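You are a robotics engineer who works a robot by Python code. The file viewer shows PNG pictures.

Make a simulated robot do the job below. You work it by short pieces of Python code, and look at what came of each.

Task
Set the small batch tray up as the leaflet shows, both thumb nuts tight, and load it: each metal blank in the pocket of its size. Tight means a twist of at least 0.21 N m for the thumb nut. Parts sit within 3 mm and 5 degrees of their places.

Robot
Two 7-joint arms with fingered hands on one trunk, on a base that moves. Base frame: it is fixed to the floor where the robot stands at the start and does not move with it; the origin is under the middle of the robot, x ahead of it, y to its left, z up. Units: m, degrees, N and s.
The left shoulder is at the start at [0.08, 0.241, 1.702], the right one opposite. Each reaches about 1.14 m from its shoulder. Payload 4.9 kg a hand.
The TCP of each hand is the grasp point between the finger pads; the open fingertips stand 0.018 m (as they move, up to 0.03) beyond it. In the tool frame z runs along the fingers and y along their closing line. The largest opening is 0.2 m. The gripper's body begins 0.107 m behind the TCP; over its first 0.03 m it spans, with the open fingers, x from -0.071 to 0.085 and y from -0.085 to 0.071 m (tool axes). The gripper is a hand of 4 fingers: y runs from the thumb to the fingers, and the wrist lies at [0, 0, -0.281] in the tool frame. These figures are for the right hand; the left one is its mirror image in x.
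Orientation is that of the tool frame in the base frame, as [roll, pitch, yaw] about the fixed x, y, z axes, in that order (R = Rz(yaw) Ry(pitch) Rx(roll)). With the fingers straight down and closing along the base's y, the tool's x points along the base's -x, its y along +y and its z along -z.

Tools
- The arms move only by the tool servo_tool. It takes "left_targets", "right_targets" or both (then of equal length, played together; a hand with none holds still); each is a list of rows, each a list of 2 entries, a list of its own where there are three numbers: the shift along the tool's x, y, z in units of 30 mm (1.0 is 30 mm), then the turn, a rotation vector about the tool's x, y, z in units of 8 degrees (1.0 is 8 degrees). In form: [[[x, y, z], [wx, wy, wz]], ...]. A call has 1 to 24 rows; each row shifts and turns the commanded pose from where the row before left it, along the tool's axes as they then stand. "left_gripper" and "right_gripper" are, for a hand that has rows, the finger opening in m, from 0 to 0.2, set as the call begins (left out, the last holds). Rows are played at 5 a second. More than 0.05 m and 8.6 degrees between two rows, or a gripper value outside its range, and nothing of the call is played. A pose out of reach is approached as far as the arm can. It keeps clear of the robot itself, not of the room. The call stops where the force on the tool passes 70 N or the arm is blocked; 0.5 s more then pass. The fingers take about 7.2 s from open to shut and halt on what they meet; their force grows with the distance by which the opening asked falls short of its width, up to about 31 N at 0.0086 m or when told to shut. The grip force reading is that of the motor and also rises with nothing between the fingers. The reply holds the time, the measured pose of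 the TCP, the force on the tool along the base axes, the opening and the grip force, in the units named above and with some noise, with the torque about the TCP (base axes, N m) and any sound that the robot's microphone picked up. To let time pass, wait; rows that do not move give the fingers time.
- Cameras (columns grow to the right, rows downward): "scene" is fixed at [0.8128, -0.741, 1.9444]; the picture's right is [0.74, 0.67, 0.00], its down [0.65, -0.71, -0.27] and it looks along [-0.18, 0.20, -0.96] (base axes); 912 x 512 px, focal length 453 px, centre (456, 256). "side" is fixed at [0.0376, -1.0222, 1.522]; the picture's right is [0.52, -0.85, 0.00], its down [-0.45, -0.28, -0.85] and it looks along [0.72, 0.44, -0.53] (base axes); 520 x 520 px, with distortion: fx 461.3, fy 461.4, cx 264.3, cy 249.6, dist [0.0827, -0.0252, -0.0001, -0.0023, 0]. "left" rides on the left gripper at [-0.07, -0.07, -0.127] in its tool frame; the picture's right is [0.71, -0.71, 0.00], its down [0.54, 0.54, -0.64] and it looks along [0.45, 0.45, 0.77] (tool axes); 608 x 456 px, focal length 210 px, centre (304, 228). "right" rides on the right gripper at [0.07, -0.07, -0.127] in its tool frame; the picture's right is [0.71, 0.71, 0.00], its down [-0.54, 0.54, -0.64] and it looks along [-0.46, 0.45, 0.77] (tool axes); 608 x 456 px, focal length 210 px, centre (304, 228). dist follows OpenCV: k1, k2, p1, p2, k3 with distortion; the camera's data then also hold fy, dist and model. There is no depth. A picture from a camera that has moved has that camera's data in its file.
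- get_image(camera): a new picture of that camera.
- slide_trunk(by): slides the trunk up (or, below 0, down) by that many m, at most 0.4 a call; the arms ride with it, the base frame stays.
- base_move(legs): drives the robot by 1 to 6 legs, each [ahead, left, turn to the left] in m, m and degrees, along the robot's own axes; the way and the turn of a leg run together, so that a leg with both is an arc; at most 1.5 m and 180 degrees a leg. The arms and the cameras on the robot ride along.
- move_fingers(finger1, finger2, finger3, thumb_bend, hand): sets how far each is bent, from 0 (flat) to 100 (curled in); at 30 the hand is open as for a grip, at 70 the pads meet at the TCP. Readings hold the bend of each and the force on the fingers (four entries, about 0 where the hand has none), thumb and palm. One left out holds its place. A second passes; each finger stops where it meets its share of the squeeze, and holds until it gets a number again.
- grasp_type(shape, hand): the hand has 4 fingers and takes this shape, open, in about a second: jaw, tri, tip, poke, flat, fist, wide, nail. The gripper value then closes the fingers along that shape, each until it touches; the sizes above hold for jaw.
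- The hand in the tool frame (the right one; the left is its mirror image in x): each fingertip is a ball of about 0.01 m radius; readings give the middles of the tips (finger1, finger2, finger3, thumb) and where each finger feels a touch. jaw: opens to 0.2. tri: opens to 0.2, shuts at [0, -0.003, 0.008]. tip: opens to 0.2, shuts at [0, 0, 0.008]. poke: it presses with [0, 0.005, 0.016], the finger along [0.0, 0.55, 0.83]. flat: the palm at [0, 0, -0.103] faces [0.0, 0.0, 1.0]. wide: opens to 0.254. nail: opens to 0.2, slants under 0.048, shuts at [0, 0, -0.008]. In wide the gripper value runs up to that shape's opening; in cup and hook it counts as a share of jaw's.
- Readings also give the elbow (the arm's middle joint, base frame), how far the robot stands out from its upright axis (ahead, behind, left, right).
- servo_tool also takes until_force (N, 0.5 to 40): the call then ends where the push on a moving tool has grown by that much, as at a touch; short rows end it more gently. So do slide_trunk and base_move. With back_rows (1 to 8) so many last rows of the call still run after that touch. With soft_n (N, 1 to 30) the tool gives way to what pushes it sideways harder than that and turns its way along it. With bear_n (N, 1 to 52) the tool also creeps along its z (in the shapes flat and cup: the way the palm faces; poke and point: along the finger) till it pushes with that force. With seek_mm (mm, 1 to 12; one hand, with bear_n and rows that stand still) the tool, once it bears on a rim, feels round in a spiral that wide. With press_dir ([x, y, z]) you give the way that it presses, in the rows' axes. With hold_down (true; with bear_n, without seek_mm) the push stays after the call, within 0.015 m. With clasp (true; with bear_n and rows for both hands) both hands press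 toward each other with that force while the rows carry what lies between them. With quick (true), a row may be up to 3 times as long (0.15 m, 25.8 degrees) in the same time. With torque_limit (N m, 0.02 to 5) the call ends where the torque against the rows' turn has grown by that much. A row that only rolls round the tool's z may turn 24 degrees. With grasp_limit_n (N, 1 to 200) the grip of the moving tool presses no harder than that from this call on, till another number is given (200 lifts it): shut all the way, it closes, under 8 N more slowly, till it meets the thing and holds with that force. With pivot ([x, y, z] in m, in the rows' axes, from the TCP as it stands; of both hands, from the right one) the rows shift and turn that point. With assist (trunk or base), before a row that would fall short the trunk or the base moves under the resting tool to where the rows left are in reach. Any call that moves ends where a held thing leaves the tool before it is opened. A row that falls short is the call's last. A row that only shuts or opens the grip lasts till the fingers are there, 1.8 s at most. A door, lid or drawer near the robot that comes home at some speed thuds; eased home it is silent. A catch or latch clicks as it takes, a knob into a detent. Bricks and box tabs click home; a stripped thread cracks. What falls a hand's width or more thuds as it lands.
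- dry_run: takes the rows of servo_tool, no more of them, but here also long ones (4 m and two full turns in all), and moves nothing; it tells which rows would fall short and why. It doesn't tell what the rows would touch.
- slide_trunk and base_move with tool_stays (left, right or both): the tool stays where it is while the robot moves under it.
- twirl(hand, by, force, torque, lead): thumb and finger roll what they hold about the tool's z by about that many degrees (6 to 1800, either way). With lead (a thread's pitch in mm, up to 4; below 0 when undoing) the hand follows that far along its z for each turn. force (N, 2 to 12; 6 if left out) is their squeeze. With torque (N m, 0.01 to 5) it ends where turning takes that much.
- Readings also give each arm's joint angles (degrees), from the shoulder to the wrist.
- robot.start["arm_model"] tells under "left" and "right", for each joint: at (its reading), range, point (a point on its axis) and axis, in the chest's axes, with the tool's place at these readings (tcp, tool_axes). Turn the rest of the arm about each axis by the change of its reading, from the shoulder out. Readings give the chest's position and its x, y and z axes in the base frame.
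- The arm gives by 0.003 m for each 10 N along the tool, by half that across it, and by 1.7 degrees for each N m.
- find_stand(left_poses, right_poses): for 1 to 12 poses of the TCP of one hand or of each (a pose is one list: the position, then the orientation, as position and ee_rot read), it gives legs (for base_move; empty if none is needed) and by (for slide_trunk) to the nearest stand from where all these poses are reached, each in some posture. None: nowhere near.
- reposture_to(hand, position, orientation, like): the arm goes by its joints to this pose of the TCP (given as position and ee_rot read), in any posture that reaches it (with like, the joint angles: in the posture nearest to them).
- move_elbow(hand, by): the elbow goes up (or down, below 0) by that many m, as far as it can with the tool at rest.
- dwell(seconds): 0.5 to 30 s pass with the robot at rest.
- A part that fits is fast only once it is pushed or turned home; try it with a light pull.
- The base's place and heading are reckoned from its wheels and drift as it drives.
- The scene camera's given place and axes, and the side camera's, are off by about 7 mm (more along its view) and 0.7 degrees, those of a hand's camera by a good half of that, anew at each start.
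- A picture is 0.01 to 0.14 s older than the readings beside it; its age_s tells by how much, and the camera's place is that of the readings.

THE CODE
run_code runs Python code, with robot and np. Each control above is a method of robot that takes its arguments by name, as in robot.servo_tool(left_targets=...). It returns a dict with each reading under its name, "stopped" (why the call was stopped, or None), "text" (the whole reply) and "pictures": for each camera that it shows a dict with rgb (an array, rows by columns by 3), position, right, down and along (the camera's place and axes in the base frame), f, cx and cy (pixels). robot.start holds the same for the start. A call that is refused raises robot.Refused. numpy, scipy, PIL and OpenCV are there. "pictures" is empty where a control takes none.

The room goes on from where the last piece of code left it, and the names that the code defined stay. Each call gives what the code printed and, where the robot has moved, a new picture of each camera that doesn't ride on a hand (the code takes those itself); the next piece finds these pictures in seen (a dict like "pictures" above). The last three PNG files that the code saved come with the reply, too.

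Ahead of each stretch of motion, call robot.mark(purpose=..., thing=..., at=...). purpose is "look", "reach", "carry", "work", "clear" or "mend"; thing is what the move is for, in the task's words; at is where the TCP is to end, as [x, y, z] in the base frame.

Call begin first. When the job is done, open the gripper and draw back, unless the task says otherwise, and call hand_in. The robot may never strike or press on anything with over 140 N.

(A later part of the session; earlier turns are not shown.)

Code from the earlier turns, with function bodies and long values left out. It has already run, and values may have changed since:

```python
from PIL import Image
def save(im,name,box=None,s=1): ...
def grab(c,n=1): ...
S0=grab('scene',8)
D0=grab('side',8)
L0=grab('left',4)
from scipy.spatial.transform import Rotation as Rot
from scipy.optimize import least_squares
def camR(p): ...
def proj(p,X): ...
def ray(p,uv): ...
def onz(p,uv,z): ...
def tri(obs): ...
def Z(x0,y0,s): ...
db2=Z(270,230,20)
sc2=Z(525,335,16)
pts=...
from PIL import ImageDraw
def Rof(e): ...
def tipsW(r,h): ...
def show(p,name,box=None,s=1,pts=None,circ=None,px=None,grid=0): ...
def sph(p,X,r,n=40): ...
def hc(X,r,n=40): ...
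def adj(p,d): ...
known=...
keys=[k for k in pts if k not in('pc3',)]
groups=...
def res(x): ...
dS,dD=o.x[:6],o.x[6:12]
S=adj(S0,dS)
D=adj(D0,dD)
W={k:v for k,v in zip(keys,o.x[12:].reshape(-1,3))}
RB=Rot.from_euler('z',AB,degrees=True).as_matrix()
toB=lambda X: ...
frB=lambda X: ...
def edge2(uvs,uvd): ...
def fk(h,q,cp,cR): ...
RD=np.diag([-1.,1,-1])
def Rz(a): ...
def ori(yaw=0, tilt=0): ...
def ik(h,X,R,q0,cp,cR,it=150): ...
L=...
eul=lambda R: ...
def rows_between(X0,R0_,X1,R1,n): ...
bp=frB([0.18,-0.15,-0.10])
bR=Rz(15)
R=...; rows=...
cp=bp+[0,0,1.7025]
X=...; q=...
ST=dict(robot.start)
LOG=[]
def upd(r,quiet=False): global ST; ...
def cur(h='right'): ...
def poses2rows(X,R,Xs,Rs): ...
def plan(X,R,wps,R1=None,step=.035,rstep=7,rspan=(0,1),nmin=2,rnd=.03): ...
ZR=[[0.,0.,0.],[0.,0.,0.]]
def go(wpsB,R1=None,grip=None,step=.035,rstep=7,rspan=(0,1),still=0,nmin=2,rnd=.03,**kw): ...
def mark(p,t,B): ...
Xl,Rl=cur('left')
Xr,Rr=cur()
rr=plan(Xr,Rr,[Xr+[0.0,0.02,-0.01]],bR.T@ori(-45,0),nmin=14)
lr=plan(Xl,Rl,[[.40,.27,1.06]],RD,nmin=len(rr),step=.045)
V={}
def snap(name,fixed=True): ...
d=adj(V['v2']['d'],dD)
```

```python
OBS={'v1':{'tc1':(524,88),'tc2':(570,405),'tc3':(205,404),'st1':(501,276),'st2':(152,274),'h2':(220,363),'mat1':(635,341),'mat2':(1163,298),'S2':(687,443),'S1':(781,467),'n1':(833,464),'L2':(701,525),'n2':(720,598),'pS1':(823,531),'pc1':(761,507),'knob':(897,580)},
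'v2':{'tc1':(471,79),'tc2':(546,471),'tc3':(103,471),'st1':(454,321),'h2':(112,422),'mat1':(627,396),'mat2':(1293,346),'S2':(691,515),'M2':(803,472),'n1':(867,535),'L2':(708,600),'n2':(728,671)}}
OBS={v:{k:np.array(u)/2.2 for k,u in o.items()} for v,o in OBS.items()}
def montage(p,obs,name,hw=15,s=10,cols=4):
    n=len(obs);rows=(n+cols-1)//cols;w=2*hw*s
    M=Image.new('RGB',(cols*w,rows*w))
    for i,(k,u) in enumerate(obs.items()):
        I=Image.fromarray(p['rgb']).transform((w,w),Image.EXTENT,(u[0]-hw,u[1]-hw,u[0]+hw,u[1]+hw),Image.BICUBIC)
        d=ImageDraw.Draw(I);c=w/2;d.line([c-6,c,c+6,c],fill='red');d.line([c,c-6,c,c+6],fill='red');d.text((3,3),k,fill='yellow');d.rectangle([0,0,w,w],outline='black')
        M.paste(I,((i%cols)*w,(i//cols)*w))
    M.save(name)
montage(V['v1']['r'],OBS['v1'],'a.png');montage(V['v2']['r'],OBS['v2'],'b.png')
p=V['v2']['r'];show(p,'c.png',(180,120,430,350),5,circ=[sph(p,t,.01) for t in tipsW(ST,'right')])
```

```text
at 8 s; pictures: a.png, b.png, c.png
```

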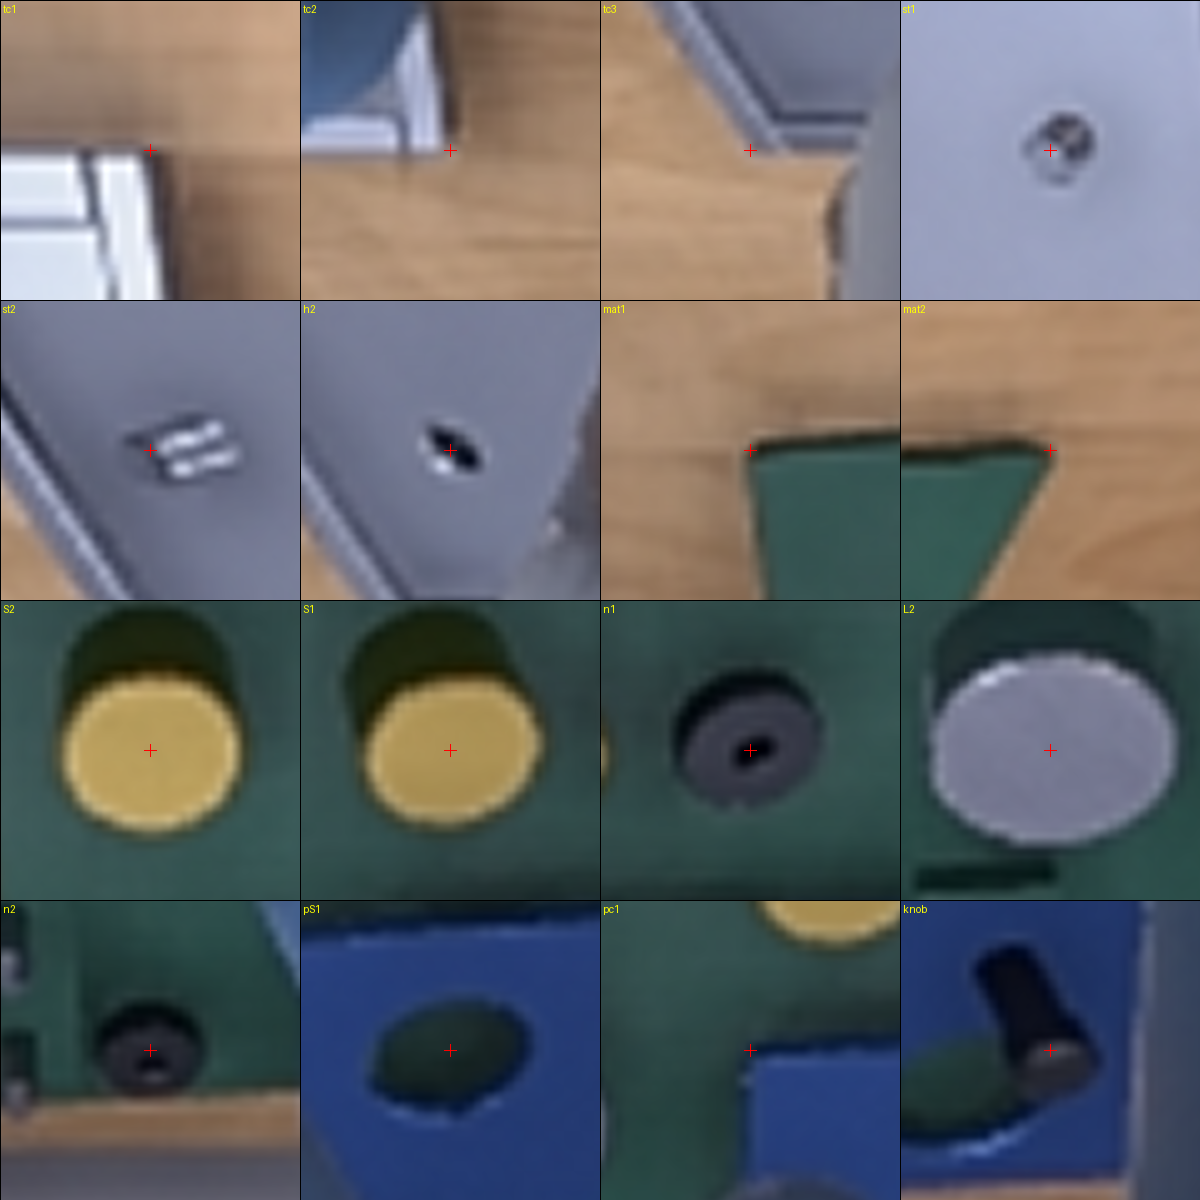

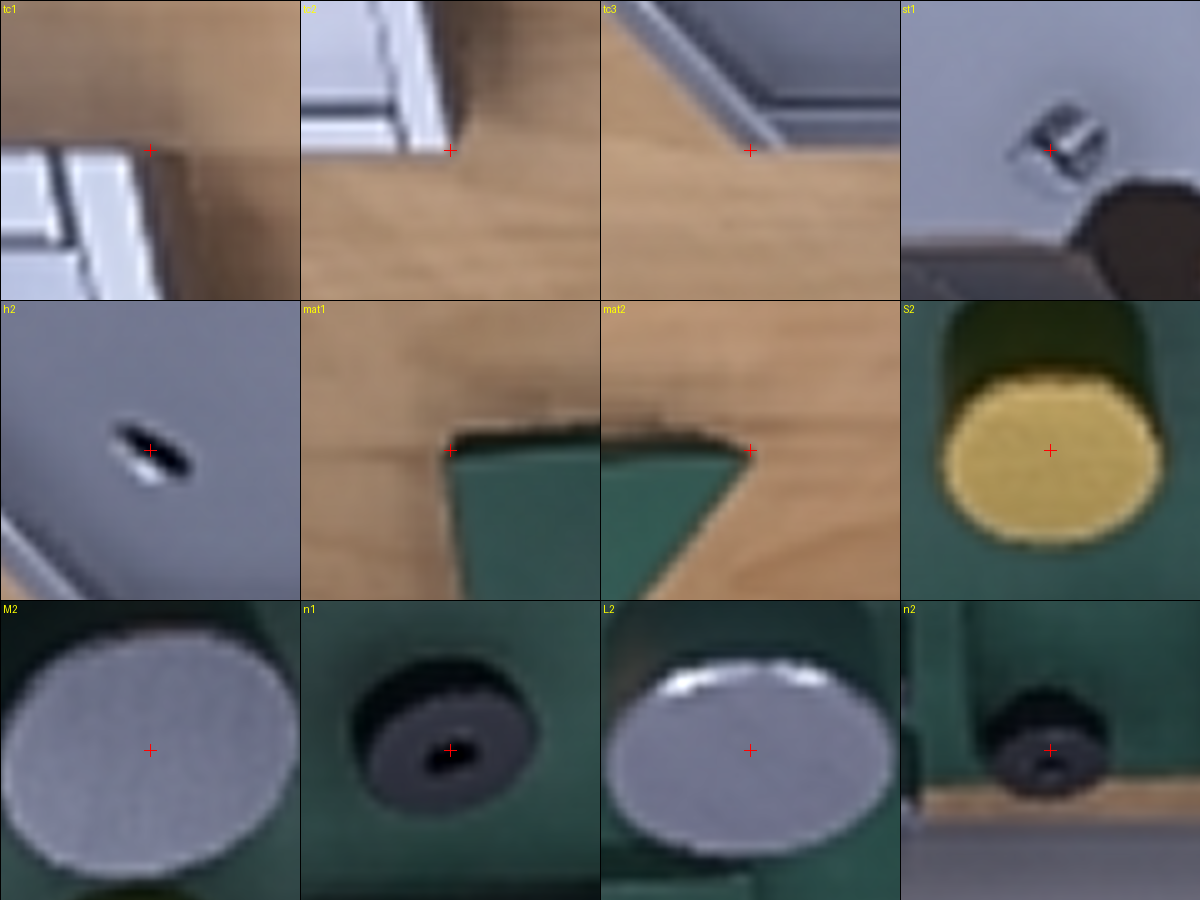

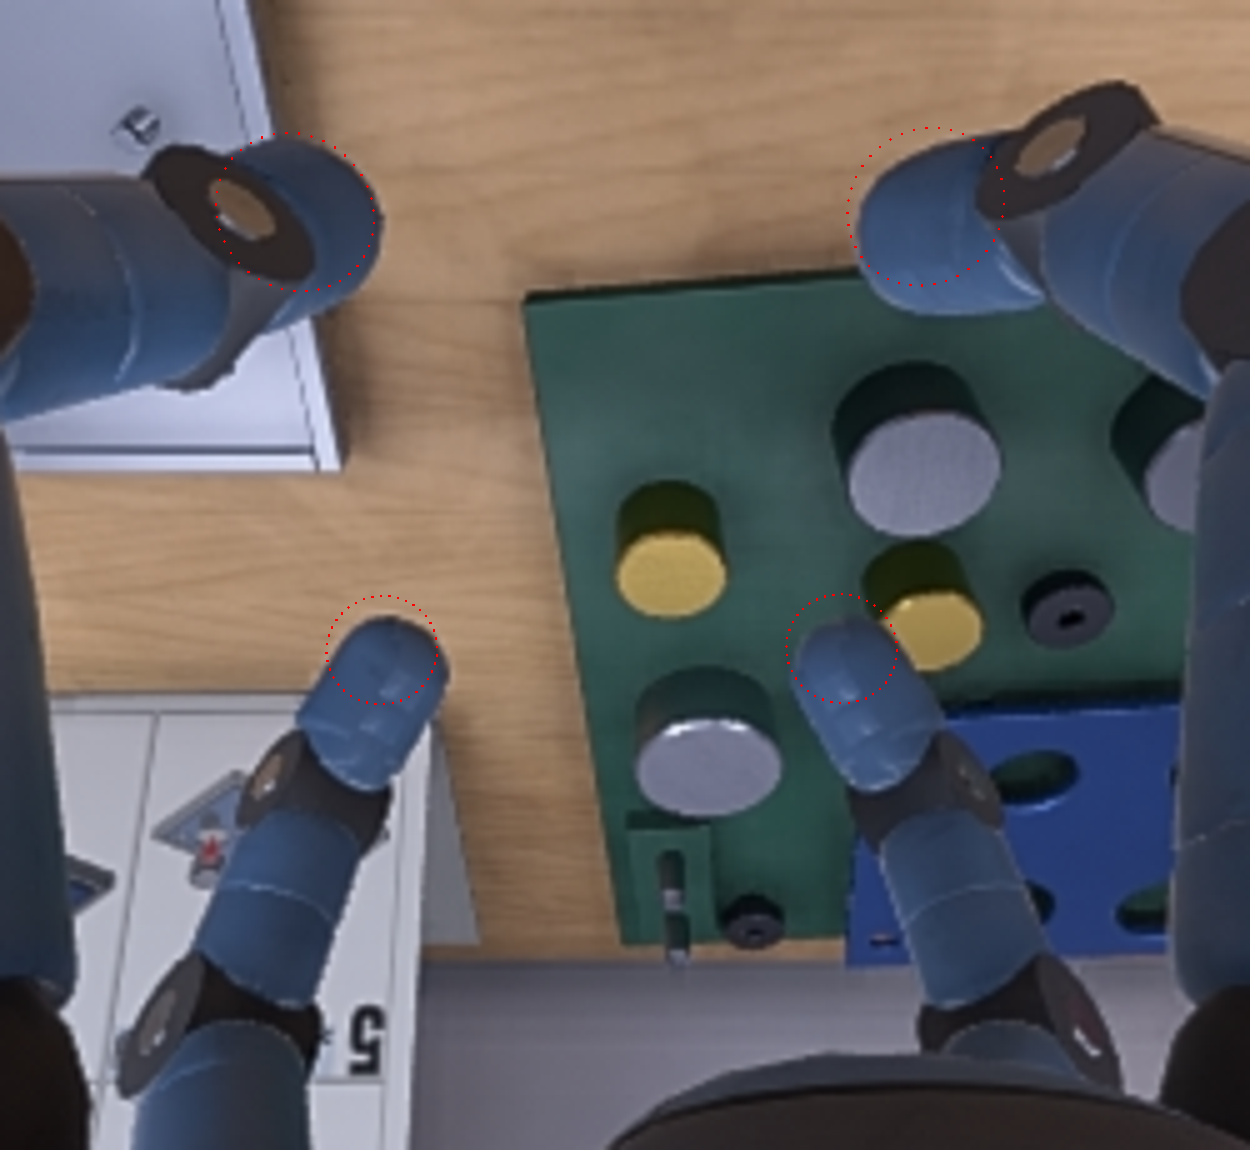

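```python
def nudge(v,d):
    for k,x in d.items(): OBS[v][k]=OBS[v][k]+np.array(x)/10
nudge('v1',{'tc1':(-6,1),'tc2':(-2,4),'tc3':(5,4),'st1':(0,8),'st2':(-4,4),'h2':(-1,1),'mat1':(-1,10),'mat2':(6,2),'S2':(1,2),'S1':(3,1),'n1':(3,0),'L2':(3,-1),'n2':(1,8),'pS1':(2,9),'pc1':(-2,9),'knob':(5,20)})
nudge('v2',{'tc1':(-13,-1),'tc2':(4,3),'tc3':(0,2),'st1':(-8,16),'h2':(-2,4),'mat1':(-3,10),'mat2':(6,4),'S2':(3,9),'M2':(1,4),'n1':(2,4),'L2':(0,7),'n2':(1,11)})
zz=Z(180,120,5)
OBS['v2']['d1']=zz(674,900);OBS['v2']['d2']=zz(678,959)
# fingertips in the hand camera: (tool point, pixel)
TIPO=[([0,-.06,.008],zz(302,222)),([.06,0,.008],zz(934,227)),([-.06,0,.008],zz(390,672)),([0,.06,.008],zz(848,671)),
      ([0,-.11,.008],np.array([324,212])/2),([.11,0,.008],np.array([891,214])/2),([-.11,0,.008],np.array([455,558])/2),([0,.11,.008],np.array([759,559])/2)]
zz=Z(120,150,6);st=V['v2']['st'];Tn=np.array(st['right_position'])+np.array([[.06,0,.008],[0,.06,.008],[-.06,0,.008],[0,-.06,.008]])@Rof(st['right_ee_rot']).T
known2=[('d',Tn[0],zz(313,727)),('d',Tn[1],zz(517,621)),('d',Tn[2],zz(685,717)),('d',Tn[3],zz(484,838))]
RAD={'S1':.018,'S2':.018,'M1':.022,'M2':.022,'L1':.027,'L2':.027,'n1':.015,'n2':.015,'pS1':.019,'pS2':.019,'pM1':.023,'pM2':.023,'pL1':.028,'pL2':.028}
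# nominal mount
def mount(v):
    p=V[v]['r'];st=V[v]['st'];R=Rof(st['right_ee_rot']);return R.T@(p['position']-st['right_position']),R.T@camR(p)
print(mount('v1'),mount('v2'))
a_=np.array([-.4545,.4545,.766]);r_=np.array([.70711,.70711,0]);HC={'position':np.array([.07,-.07,-.127]),'right':r_,'down':np.cross(a_,r_),'along':a_,'f':210.,'cx':304.,'cy':228.}
def hadj(p,d):  # d in camera axes
    R=camR(p);return adj(p,np.r_[R@d[:3],R@d[3:]])
def ctr(p,X,k):
    if k in RAD:
        U=proj(p,hc(X,RAD[k],24));return (U.max(0)+U.min(0))/2
    return proj(p,X)
KN=[]
def BA(verbose=True):
    global dS,dD,dH,S,D,W,DV,drift
    vs=list(OBS);nv=len(vs)
    def res(x,pr=False):
        s=adj(S0,x[:6]);d=adj(D0,x[6:12]);h=x[12:18];dr=x[18:21];dv=x[21:21+6*nv].reshape(-1,6);X=x[21+6*nv:].reshape(-1,3);r=[]
        r+=list(x[[0,1,2,6,7,8]]/0.007)+list(x[[3,4,5,9,10,11]]/np.radians(.7))+list(h[:3]/.004)+list(h[3:]/np.radians(.4))+list(dr/[.005,.005,np.radians(.4)])
        r+=list((dv/np.array([.0004]*3+[np.radians(.08)]*3)).ravel())
        r+=list(((proj(s,X)-np.array([pts[k][0] for k in keys]))/.3).ravel())
        r+=list(((proj(d,X)-np.array([pts[k][1] for k in keys]))/.3).ravel())
        for c,Xk,uv in known: r+=list((proj(s if c=='s' else d,Rz(np.degrees(dr[2]))@Xk+[dr[0],dr[1],0])-uv)/1.)
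        for c,Xk,uv in known2:
            e=proj(s if c=='s' else d,Xk)-uv;r+=list(e/.8)
            if pr: print('tip',c,e)
        hcam=hadj(HC,h)
        for Xk,uv in TIPO:
            e=proj(hcam,Xk)-uv;r+=list(e/1.5)
            if pr: print('tip h',e)
        for v,dd in zip(vs,dv):
            p=hadj(V[v]['r'],h+dd);E=[]
            for k,uv in OBS[v].items():
                e=ctr(p,X[keys.index(k)],k)-uv;r+=list(e/.45);E.append(f'{k}:{e[0]:.1f},{e[1]:.1f}')
            if pr: print(v,' '.join(E))
        for g in groups:
            z=np.array([X[keys.index(k),2] for k in g]);r+=list((z-z.mean())/.0003)
        for k,Xk,sg in KN: r+=list((X[keys.index(k)]-Xk)/sg)
        return np.array(r)
    x0=np.r_[dS,dD,dH,drift,np.zeros(6*nv),np.concatenate([W[k] for k in keys])]
    o=least_squares(res,x0,loss='soft_l1',x_scale=.01,max_nfev=25)
    dS,dD,dH,drift=o.x[:6],o.x[6:12],o.x[12:18],o.x[18:21]
    S=adj(S0,dS);D=adj(D0,dD);W.update({k:v for k,v in zip(keys,o.x[21+6*nv:].reshape(-1,3))})
    for n,z in(('S',dS),('D',dD),('H',dH)):print(n,z[:3],np.degrees(z[3:]))
    print('drift',drift,'cost',o.cost)
    if verbose:
        res(o.x,True)
        for k in keys: print(k,toB(W[k]))
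dH=np.zeros(6);drift=np.zeros(3)
BA()
```

```text
(array([ 0.0691, -0.0685, -0.1276]), array([[ 0.7082, -0.541 , -0.4536],
       [ 0.706 ,  0.5418,  0.4561],
       [-0.001 , -0.6433,  0.7656]])) (array([ 0.0701, -0.0691, -0.1271]), array([[ 0.7079, -0.5412, -0.4539],
       [ 0.7063,  0.5396,  0.4583],
       [-0.0031, -0.645 ,  0.7642]]))
S [-0.0101  0.     -0.0098] [-0.7526  0.0332 -0.1406]
D [0.0061 0.0004 0.0001] [0.2678 0.3755 0.2251]
H [ 0.0001 -0.0013  0.0008] [ 0.6043  0.1417 -0.0469]
drift [ 0.0052 -0.001  -0.0004] cost 31.73116188535364
tip d [-0.4936  0.1656]
tip d [-0.9521  0.4026]
tip d [-0.6628  0.3501]
tip d [-0.7897 -0.4012]
tip h [-0.9446  2.2754]
tip h [0.4699 1.4738]
tip h [-0.7534  0.6603]
tip h [-0.1542  0.9076]
tip h [ 1.5699 -0.3365]
tip h [-2.6525 -0.7036]
tip h [ 0.0691 -0.1524]
tip h [-0.4828 -0.6169]
v1 tc1:0.1,-0.0 tc2:-0.1,-0.1 tc3:0.3,-0.0 st1:0.3,-0.3 st2:-0.3,0.8 h2:-0.1,-0.3 mat1:0.2,-0.0 mat2:-0.1,0.2 S2:0.1,-0.0 S1:0.1,-0.1 n1:0.1,-0.1 L2:-0.0,-0.1 n2:0.0,0.4 pS1:-0.1,0.0 pc1:0.4,0.2 knob:-0.0,-0.5
v2 tc1:-0.4,-0.1 tc2:-0.0,-0.2 tc3:0.0,-0.4 st1:0.2,0.2 h2:-0.1,-0.0 mat1:0.2,0.3 mat2:-0.0,-0.0 S2:-0.1,-0.1 M2:-0.0,-0.3 n1:0.0,-0.2 L2:-0.1,0.0 n2:-0.1,-0.0 d1:0.1,0.2 d2:0.3,0.4
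L1 [ 0.7878 -0.0818  0.8871]
M1 [ 0.7865 -0.211   0.887 ]
M2 [ 0.7881 -0.3     0.8871]
S1 [ 0.8531 -0.2858  0.8871]
S2 [ 0.8276 -0.3737  0.8871]
L2 [ 0.9257 -0.3564  0.887 ]
n1 [ 0.8583 -0.2328  0.8743]
n2 [ 1.063  -0.326   0.8742]
d1 [ 1.0093 -0.3665  0.8914]
d2 [ 1.0592 -0.3624  0.8914]
knob [ 0.9898 -0.1428  0.9092]
pc1 [ 0.9134 -0.2948  0.8762]
pc2 [ 0.8891 -0.0042  0.8733]
pc4 [ 1.0922 -0.2781  0.8735]
pS1 [ 0.9466 -0.2246  0.8767]
pM1 [ 0.9382 -0.1466  0.8767]
pS2 [ 0.9332 -0.0687  0.8767]
pL1 [ 1.0448 -0.2189  0.8767]
pM2 [ 1.0399 -0.1382  0.8767]
pL2 [ 1.0313 -0.0585  0.8767]
ps1 [ 0.9985 -0.2686  0.8767]
ps2 [ 0.9776 -0.0165  0.8767]
pd1 [ 1.0685 -0.2645  0.8767]
pd2 [ 1.0469 -0.0086  0.8767]
mat1 [ 0.7487 -0.4184  0.8567]
mat2 [ 0.7127 -0.0012  0.8567]
tc1 [ 0.5912 -0.4782  0.8665]
tc2 [ 0.801  -0.4785  0.8667]
tc3 [ 0.8005 -0.7978  0.8667]
tc4 [ 0.5908 -0.7967  0.8667]
h1 [ 0.7633 -0.5096  0.8638]
h2 [ 0.7631 -0.7661  0.8637]
st1 [ 0.6935 -0.5114  0.8763]
st2 [ 0.6937 -0.7638  0.8762]
at 8 s; pictures: none, as the robot has not moved
```

```python
B=lambda k:toB(W[k])
mark('reach','dowel',B('d1'))
go([[.93,-.372,.985],B('d1')+[0,0,.045]],ori(-45,2),grip=0.03,rnd=.06)
print(ST['right_joint angles'],ST['right_fingertips'],ST['chest position'])
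def hv(v): return hadj(V[v]['r'],dH)
def dv_(v): return adj(V[v]['d'],dD)
def sv(v): return adj(V[v]['s'],dS)
def look(v,ks=None,box=(154,60,454,330),s=4,extra=[]):
    snap(v);p=hv(v);d=dv_(v);T=tipsW(ST,'right');Pw=[W[k] for k in (ks or W)]
    show(p,'a.png',box,s,pts=Pw,circ=[sph(p,t,.01) for t in T]+extra)
    c=proj(d,cur()[0]);show(d,'b.png',(c[0]-45,c[1]-40,c[0]+45,c[1]+45),9,pts=Pw,circ=[sph(d,t,.01) for t in T])
    print('mount',mount(v)[0])
look('v3')
```

```text
t 11.7 B [ 1.0097 -0.365   0.9376] ypr [-45.   -1.5   0.2] F [ 0.1 -0.2  0.1] T [-0.02 -0.   -0.03] gap 0.0301 gf 0.1 ff [0.1, 0.0, 0.0, 0.0, 0.1, 0.0] stop None
    ["right joints allow a turn about the tool's z of: [260.0, -120.0]"]
[-2.9, 32.2, 53.8, 72.8, -24.6, -91.4, -65.8] [[0.0244, 0.0001, 0.0078], [0.0007, 0.0249, 0.008], [-0.025, -0.0003, 0.0083], [0.0006, -0.025, 0.0083]] [0.1519, -0.1911, 1.6023]
mount [ 0.071  -0.0698 -0.1261]
at 12 s; pictures: scene, side, a.png, b.png
```

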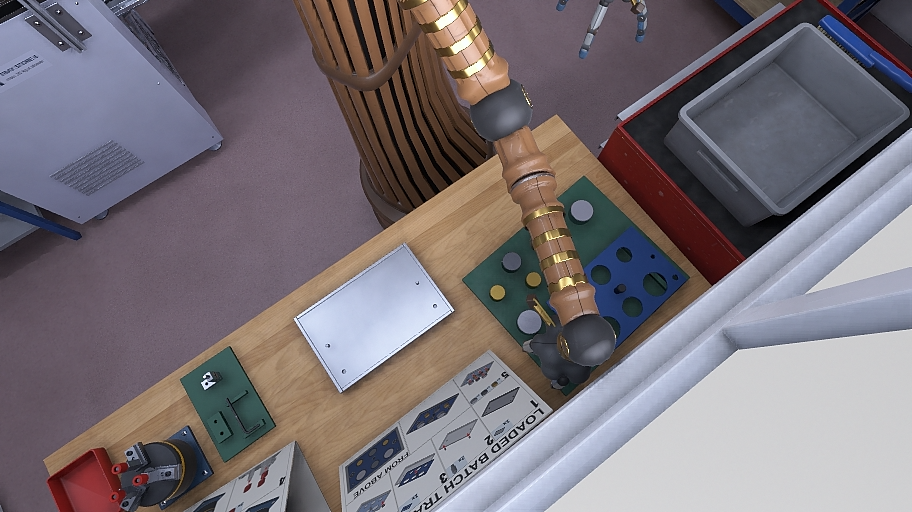

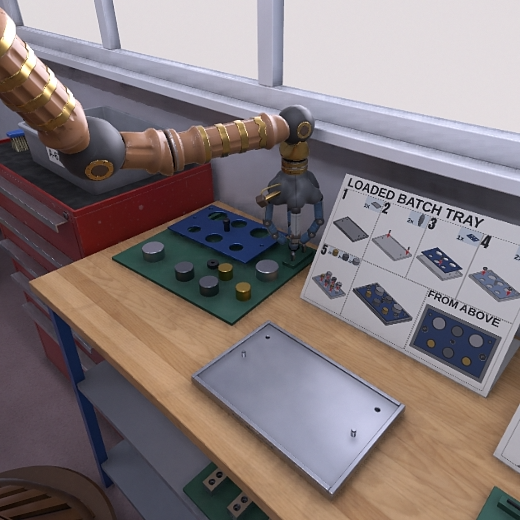

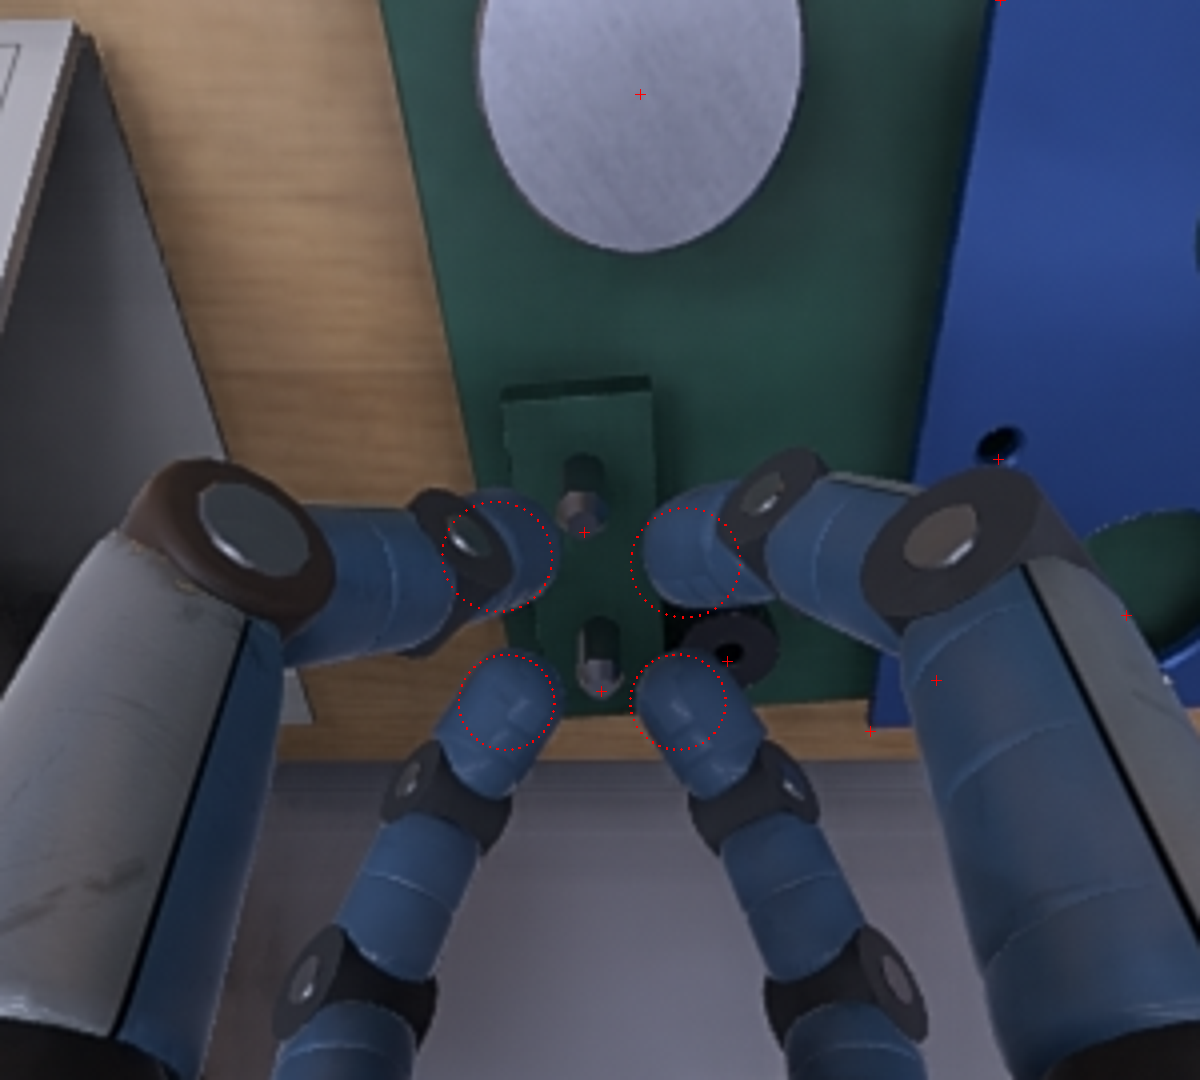

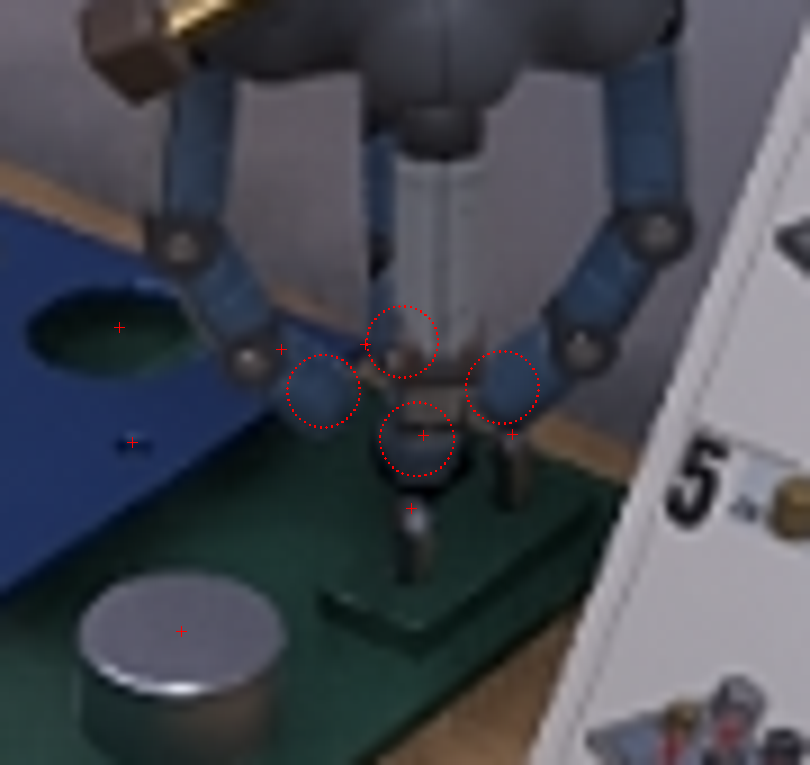

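```python
p=hv('v3')
show(p,'a.png',None,2.2,pts=list(W.values()))
show(p,'b.png',(270,145,360,245),11)
OBS['v3']={k:proj(p,W[k]) for k in ['d1','d2','n2','ps1','pc1','pc4','pS1','knob']}
montage(p,OBS['v3'],'c.png')
```

```text
at 12 s; pictures: a.png, b.png, c.png
```

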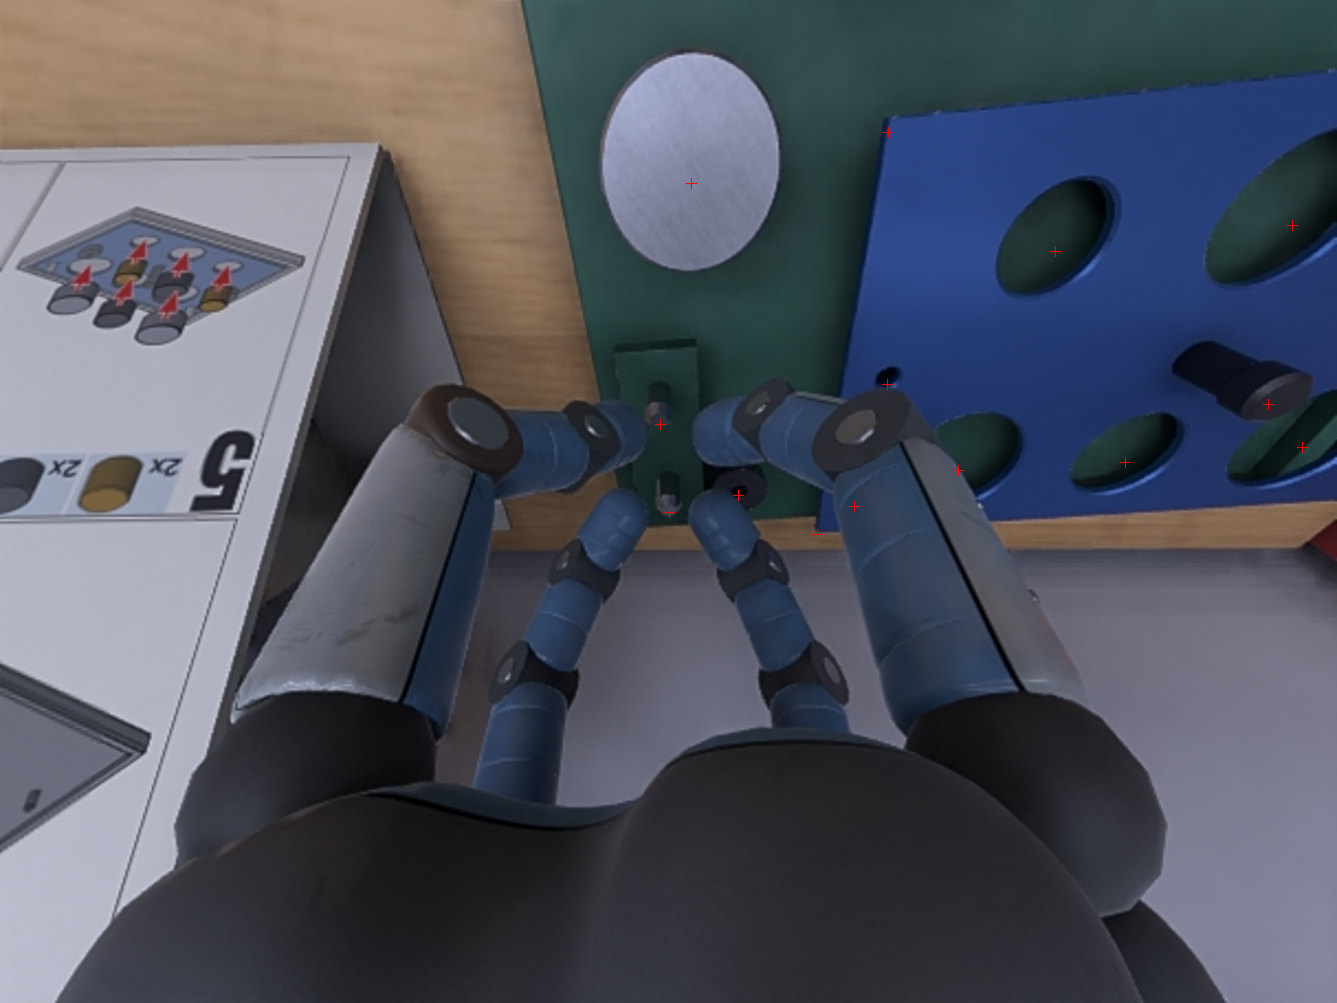

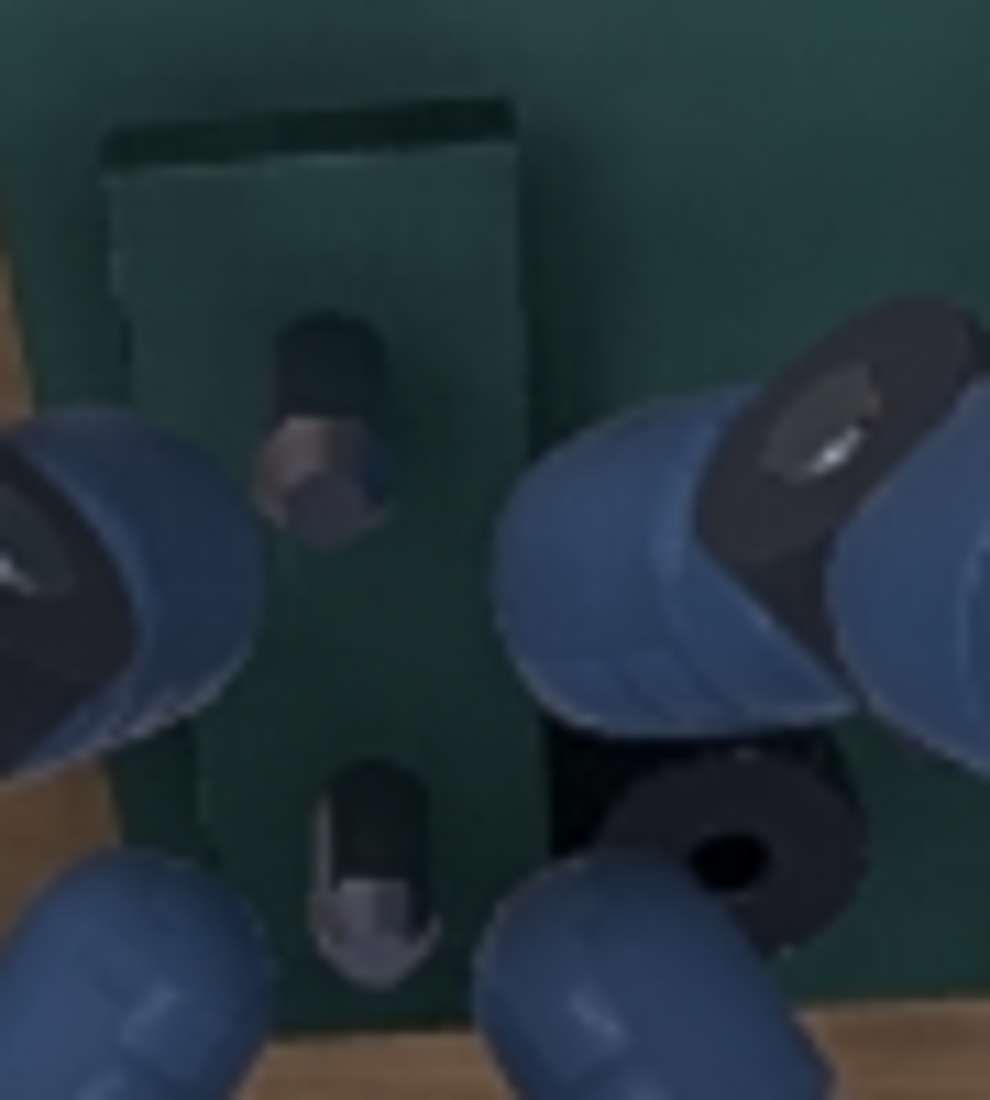

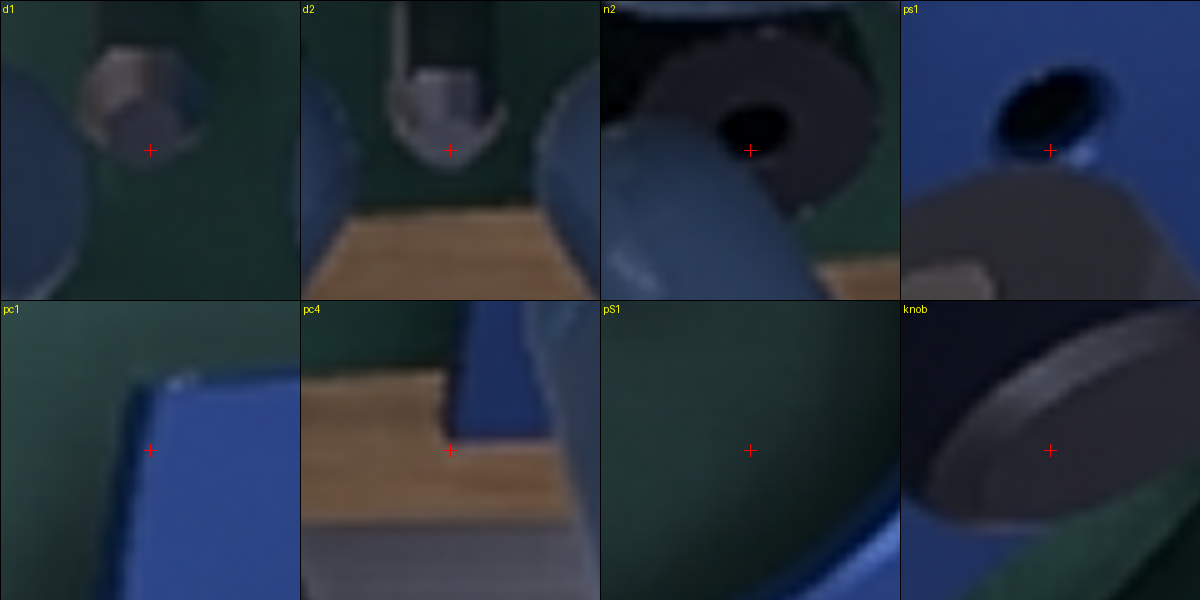

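```python
nudge('v3',{'d1':(-8,-18),'d2':(0,-7),'n2':(4,-21),'ps1':(6,-35),'pc1':(4,-58),'pc4':(4,-9)})
OBS['v3']['pS1']=np.array([1058,237])/2.2;OBS['v3']['L2']=np.array([690,160])/2.2;OBS['v3']['pM2']=np.array([1127,453])/2.2;OBS['v3']['knob']=np.array([1277,394])/2.2
RAD.update({'pS1':.02,'pS2':.02,'pM1':.024,'pM2':.024,'pL1':.029,'pL2':.029,'knob':.01})
zz=Z(154,60,4)
TIPO+=[([0,-.025,.008],zz(501,553)),([.025,0,.008],zz(693,553)),([-.025,0,.008],zz(514,699)),([0,.025,.008],zz(684,699))]
zz=Z(0,0,1);d=dv_('v3');T=tipsW(ST,'right')
known2+=[('d',T[0],proj(d,T[0])+[-.3,.2]),('d',T[2],proj(d,T[2])+[.2,.2]),('d',T[3],proj(d,T[3])+[.1,.3])]
BA()
p=hv('v3');zz=Z(270,145,11)
print('holder top',toB(tri([(p,zz(105,177)),(D,db2(470,735)),(S,sc2(175,295))])[0]))
print('dia',np.linalg.norm(onz(p,zz(256,475),.886)-onz(p,zz(397,475),.886)))
```

```text
S [-0.0094  0.     -0.0133] [-0.7079  0.1561 -0.1214]
D [ 0.0077  0.0022 -0.0011] [0.2599 0.3866 0.2385]
H [-0.0001 -0.0007  0.0009] [0.7214 0.1564 0.0128]
drift [ 0.005  -0.0015 -0.0005] cost 41.733718353957954
tip d [-0.3325  0.1965]
tip d [-0.7066  0.3839]
tip d [-0.3324  0.3855]
tip d [-0.5446 -0.3044]
tip d [ 0.6921 -0.257 ]
tip d [ 0.2374 -0.2554]
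tip d [ 0.3208 -0.3424]
tip h [-0.7767  1.8814]
tip h [0.6038 0.9575]
tip h [-0.608   0.5026]
tip h [0.0374 0.6513]
tip h [ 1.802  -0.7607]
tip h [-2.6418 -1.3733]
tip h [ 0.1834 -0.1859]
tip h [-0.2612 -0.8172]
tip h [0.3683 0.2305]
tip h [0.2323 0.239 ]
tip h [ 0.1281 -0.1592]
tip h [-0.5436 -0.1714]
v1 tc1:0.1,-0.0 tc2:-0.1,-0.1 tc3:0.3,0.0 st1:0.3,-0.3 st2:-0.3,0.8 h2:-0.1,-0.3 mat1:0.1,-0.0 mat2:-0.2,0.1 S2:0.1,-0.1 S1:0.0,-0.2 n1:0.0,-0.1 L2:-0.0,-0.1 n2:0.1,0.4 pS1:-0.3,-0.1 pc1:0.5,0.1 knob:0.1,-0.4
v2 tc1:-0.4,-0.1 tc2:-0.0,-0.2 tc3:-0.0,-0.3 st1:0.1,0.2 h2:-0.1,0.0 mat1:0.1,0.3 mat2:-0.0,-0.2 S2:-0.1,-0.1 M2:-0.0,-0.4 n1:0.1,-0.3 L2:-0.1,0.0 n2:0.0,0.1 d1:-0.0,0.6 d2:0.4,0.8
v3 d1:0.1,-0.1 d2:-0.1,-0.5 n2:-0.2,-0.0 ps1:-0.1,0.3 pc1:-0.0,0.1 pc4:-0.1,-0.2 pS1:0.2,0.1 knob:-0.1,0.2 L2:-0.1,0.1 pM2:0.6,0.2
L1 [ 0.7866 -0.0833  0.8882]
M1 [ 0.7853 -0.212   0.8881]
M2 [ 0.7869 -0.3006  0.8882]
S1 [ 0.8517 -0.2864  0.8882]
S2 [ 0.8264 -0.374   0.8882]
L2 [ 0.9238 -0.3567  0.8881]
n1 [ 0.8569 -0.2336  0.8753]
n2 [ 1.0607 -0.3263  0.8753]
d1 [ 1.0073 -0.3671  0.8929]
d2 [ 1.0572 -0.3627  0.8929]
knob [ 0.9872 -0.1444  0.9109]
pc1 [ 0.9113 -0.2955  0.8777]
pc2 [ 0.8874 -0.006   0.8744]
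pc4 [ 1.0897 -0.279   0.8755]
pS1 [ 0.9448 -0.2258  0.8775]
pM1 [ 0.9365 -0.1478  0.8775]
pS2 [ 0.9314 -0.0701  0.8775]
pL1 [ 1.0426 -0.2198  0.8774]
pM2 [ 1.0377 -0.1401  0.8774]
pL2 [ 1.0291 -0.06    0.8774]
ps1 [ 0.996  -0.2691  0.8775]
ps2 [ 0.9756 -0.0181  0.8775]
pd1 [ 1.0662 -0.2652  0.8775]
pd2 [ 1.0446 -0.0103  0.8775]
mat1 [ 0.7477 -0.4186  0.858 ]
mat2 [ 0.7119 -0.0028  0.858 ]
tc1 [ 0.5908 -0.4781  0.8677]
tc2 [ 0.7999 -0.4784  0.8678]
tc3 [ 0.7994 -0.7965  0.8679]
tc4 [ 0.5905 -0.7954  0.8678]
h1 [ 0.7623 -0.5095  0.865 ]
h2 [ 0.7621 -0.7649  0.8648]
st1 [ 0.6928 -0.5111  0.8774]
st2 [ 0.693  -0.7627  0.8773]
holder top [ 0.9889 -0.3861  0.8673]
dia 0.012048717612826831
at 12 s; pictures: none, as the robot has not moved
```

```python
def campose():
    p=robot.get_image(camera='right')['pictures']['right'];R=camR(p)@camR(HC).T;return p['position']-R@HC['position'],R
def pp():
    X,R=campose();print('  cam-derived',toB(X),Rot.from_matrix(RB.T@R@RD.T).as_euler('zyx',degrees=True).round(2))
pp()
g=B('d1')+[0,0,-.0025]
go([g],ori(-45,2),step=.015,until_force=4);pp()
upd(robot.servo_tool(right_targets=[ZR],right_gripper=0.0,grasp_limit_n=20));pp()
print(ST['right_fingertips'])
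look('v4',['d1','d2','n2'])
```

```text
cam-derived [ 1.0092 -0.3638  0.9367] [-44.95  -1.49   0.28]
t 14.4 B [ 1.0058 -0.3666  0.8913] ypr [-45.1  -2.6   0.1] F [0.5 0.9 0.5] T [-0.02  0.02  0.01] gap 0.03 gf 0.0 ff [0.1, 0.0, 0.0, 0.1, 0.5, 0.1] stop stopped in row 5 (right hand): the force on the tool changed by as much as was asked; the commanded pose now lies on the row's line, as far along as the tool got
    ["right joints allow a turn about the tool's z of: [260.0, -120.0]", "stopped in row 5 (right hand): the force on the tool changed by as much as was asked; the commanded pose now lies on the row's line, as far along as the tool got"]
  cam-derived [ 1.0071 -0.3664  0.8911] [-44.99  -2.52   0.02]
t 16.3 B [ 1.0065 -0.3683  0.8918] ypr [-45.1  -2.6   0.1] F [-0.9 -2.3  0.5] T [-0.06  0.02 -0.01] gap 0.0051 gf 16.8 ff [11.2, 14.0, 15.0, 0.1, 16.6, 0.1] stop None
    ["right joints allow a turn about the tool's z of: [260.0, -120.0]"]
  cam-derived [ 1.0068 -0.3671  0.8911] [-45.    -2.55  -0.01]
[[0.0128, -0.0002, 0.0084], [0.0021, 0.013, 0.0084], [-0.0127, 0.0006, 0.0086], [-0.001, -0.0131, 0.0081]]
mount [ 0.0705 -0.0689 -0.1264]
at 16 s; pictures: scene, side, a.png, b.png
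```

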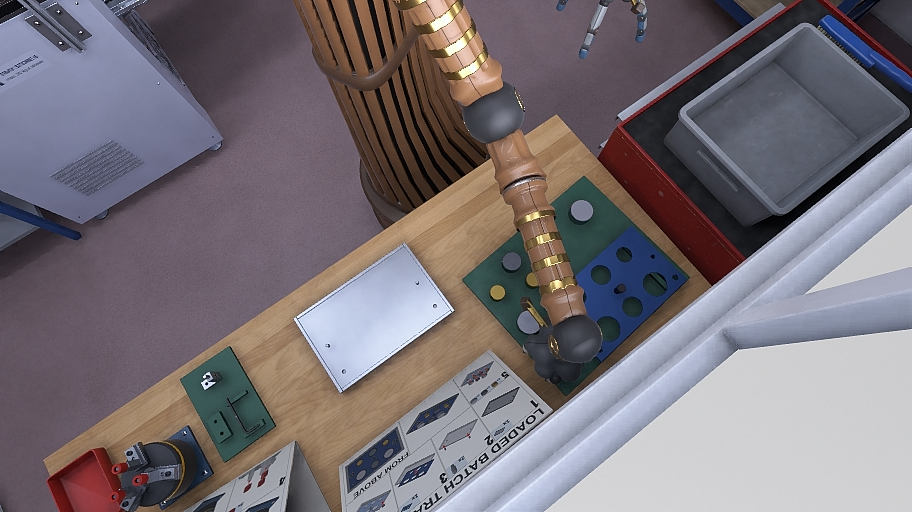

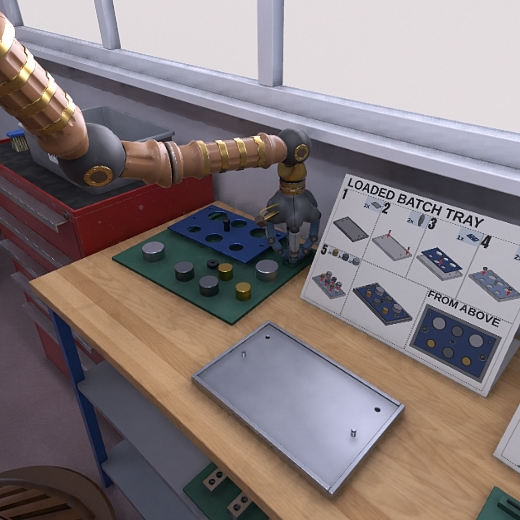

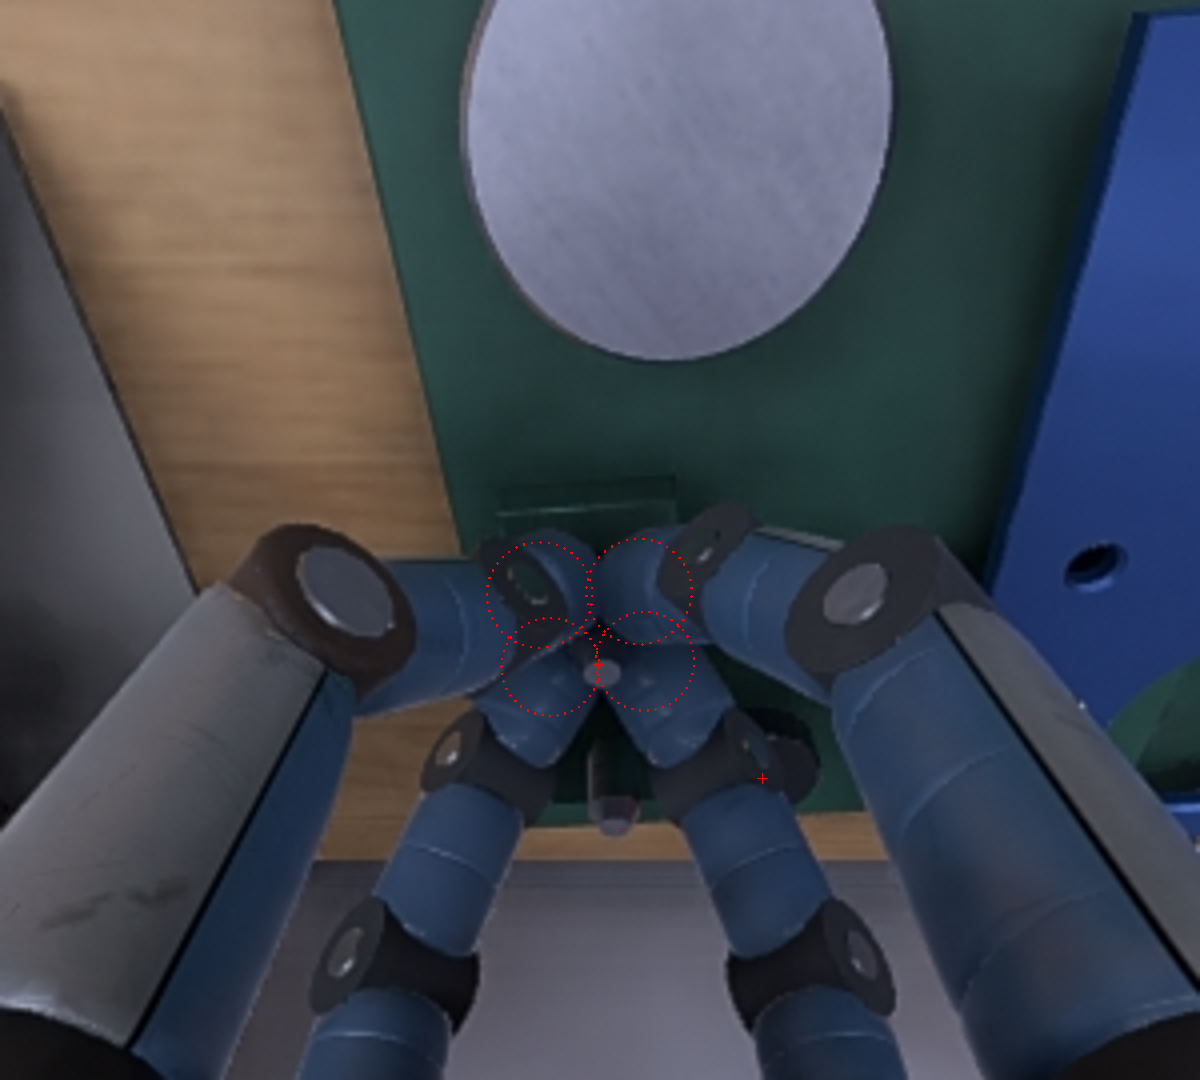

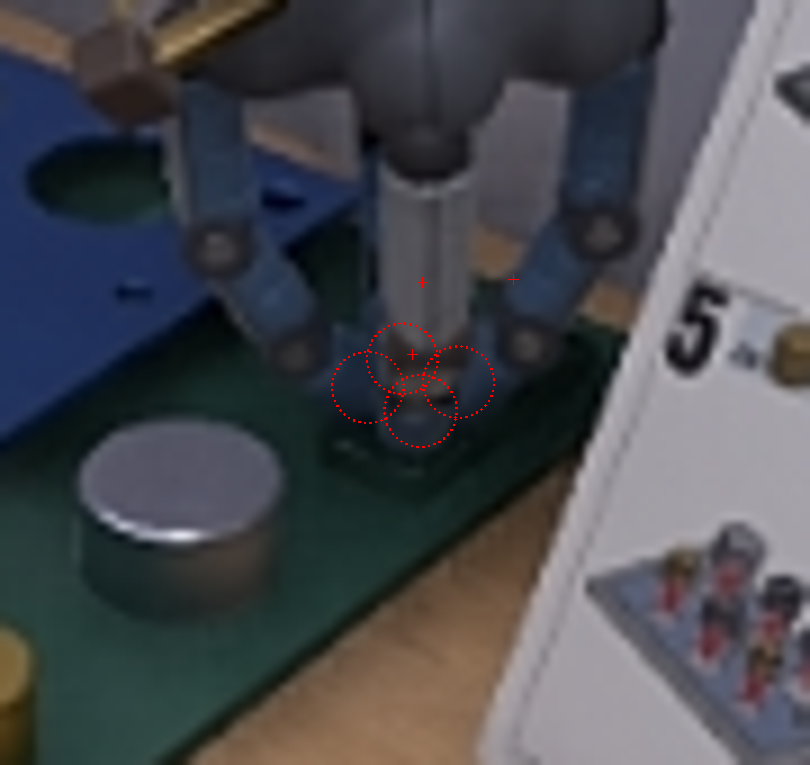

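```python
print([l for l in ST['text'].split('\n') if 'touch' in l])
def upd(r,quiet=False):
    global ST,CUR
    ST=r;LOG.append({k:v for k,v in r.items() if k!='pictures'})
    Xc,Rc=campose();X=np.array(r['right_position']);Rm=Rof(r['right_ee_rot'])
    LOG[-1]['cam']=(Xc,Rc)
    CUR=((X+Xc)/2,Rot.from_matrix([Rc,Rm]).mean().as_matrix())
    if not quiet:
        R=RB.T@CUR[1]@RD.T
        print('t',r['time_s'],'B',toB(CUR[0]),'ypr',Rot.from_matrix(R).as_euler('zyx',degrees=True).round(1),'F',toB(r['right_ft_force']).round(1),'T',toB(r['right_ft_torque']).round(2),'gap',r['right_finger_gap'],'gf',r['right_grasp_force'],'ff',r['right_finger forces'])
        ex=[l for l in r['text'].split('\n') if not l.startswith(('left_','right_','time_s','trunk','robot x','stands','chest')) or 'touch' in l]
        if ex: print('   ',ex)
    return r
def cur(h='right'): return CUR if h=='right' else (np.array(ST[h+'_position']),Rof(ST[h+'_ee_rot']))
upd(ST,True)
cb=lambda:toB(cur()[0])
G1=cur()
mark('carry','dowel',B('h2')+[0,0,.025])
go([cb()+[0,0,.04]],step=.012)
look('v5',['d1','d2','n2'])
p=hv('v5');show(p,'c.png',(270,170,340,250),12)
```

```text
['right_touch: [[0.0069, 0.0, 0.0074], [0.0008, 0.0061, 0.0085], [-0.0063, 0.0003, 0.0087], [-0.0009, -0.006, 0.0097]]']
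t 17.8 B [ 1.007  -0.3671  0.9304] ypr [-45.1  -2.6   0.1] F [-0.  -0.4 -0.7] T [-0.02  0.01 -0.04] gap 0.0046 gf 20.3 ff [14.5, 21.4, 19.4, 0.0, 21.5, 0.1]
    ['right_touch: [[0.0065, -0.0005, 0.0082], [0.0011, 0.0061, 0.0076], [-0.0064, -0.0008, 0.0085], [-0.0007, -0.0062, 0.0087]]', "right joints allow a turn about the tool's z of: [260.0, -120.0]"]
mount [ 0.0705 -0.0688 -0.1286]
at 18 s; pictures: scene, side, a.png, b.png, c.png
```

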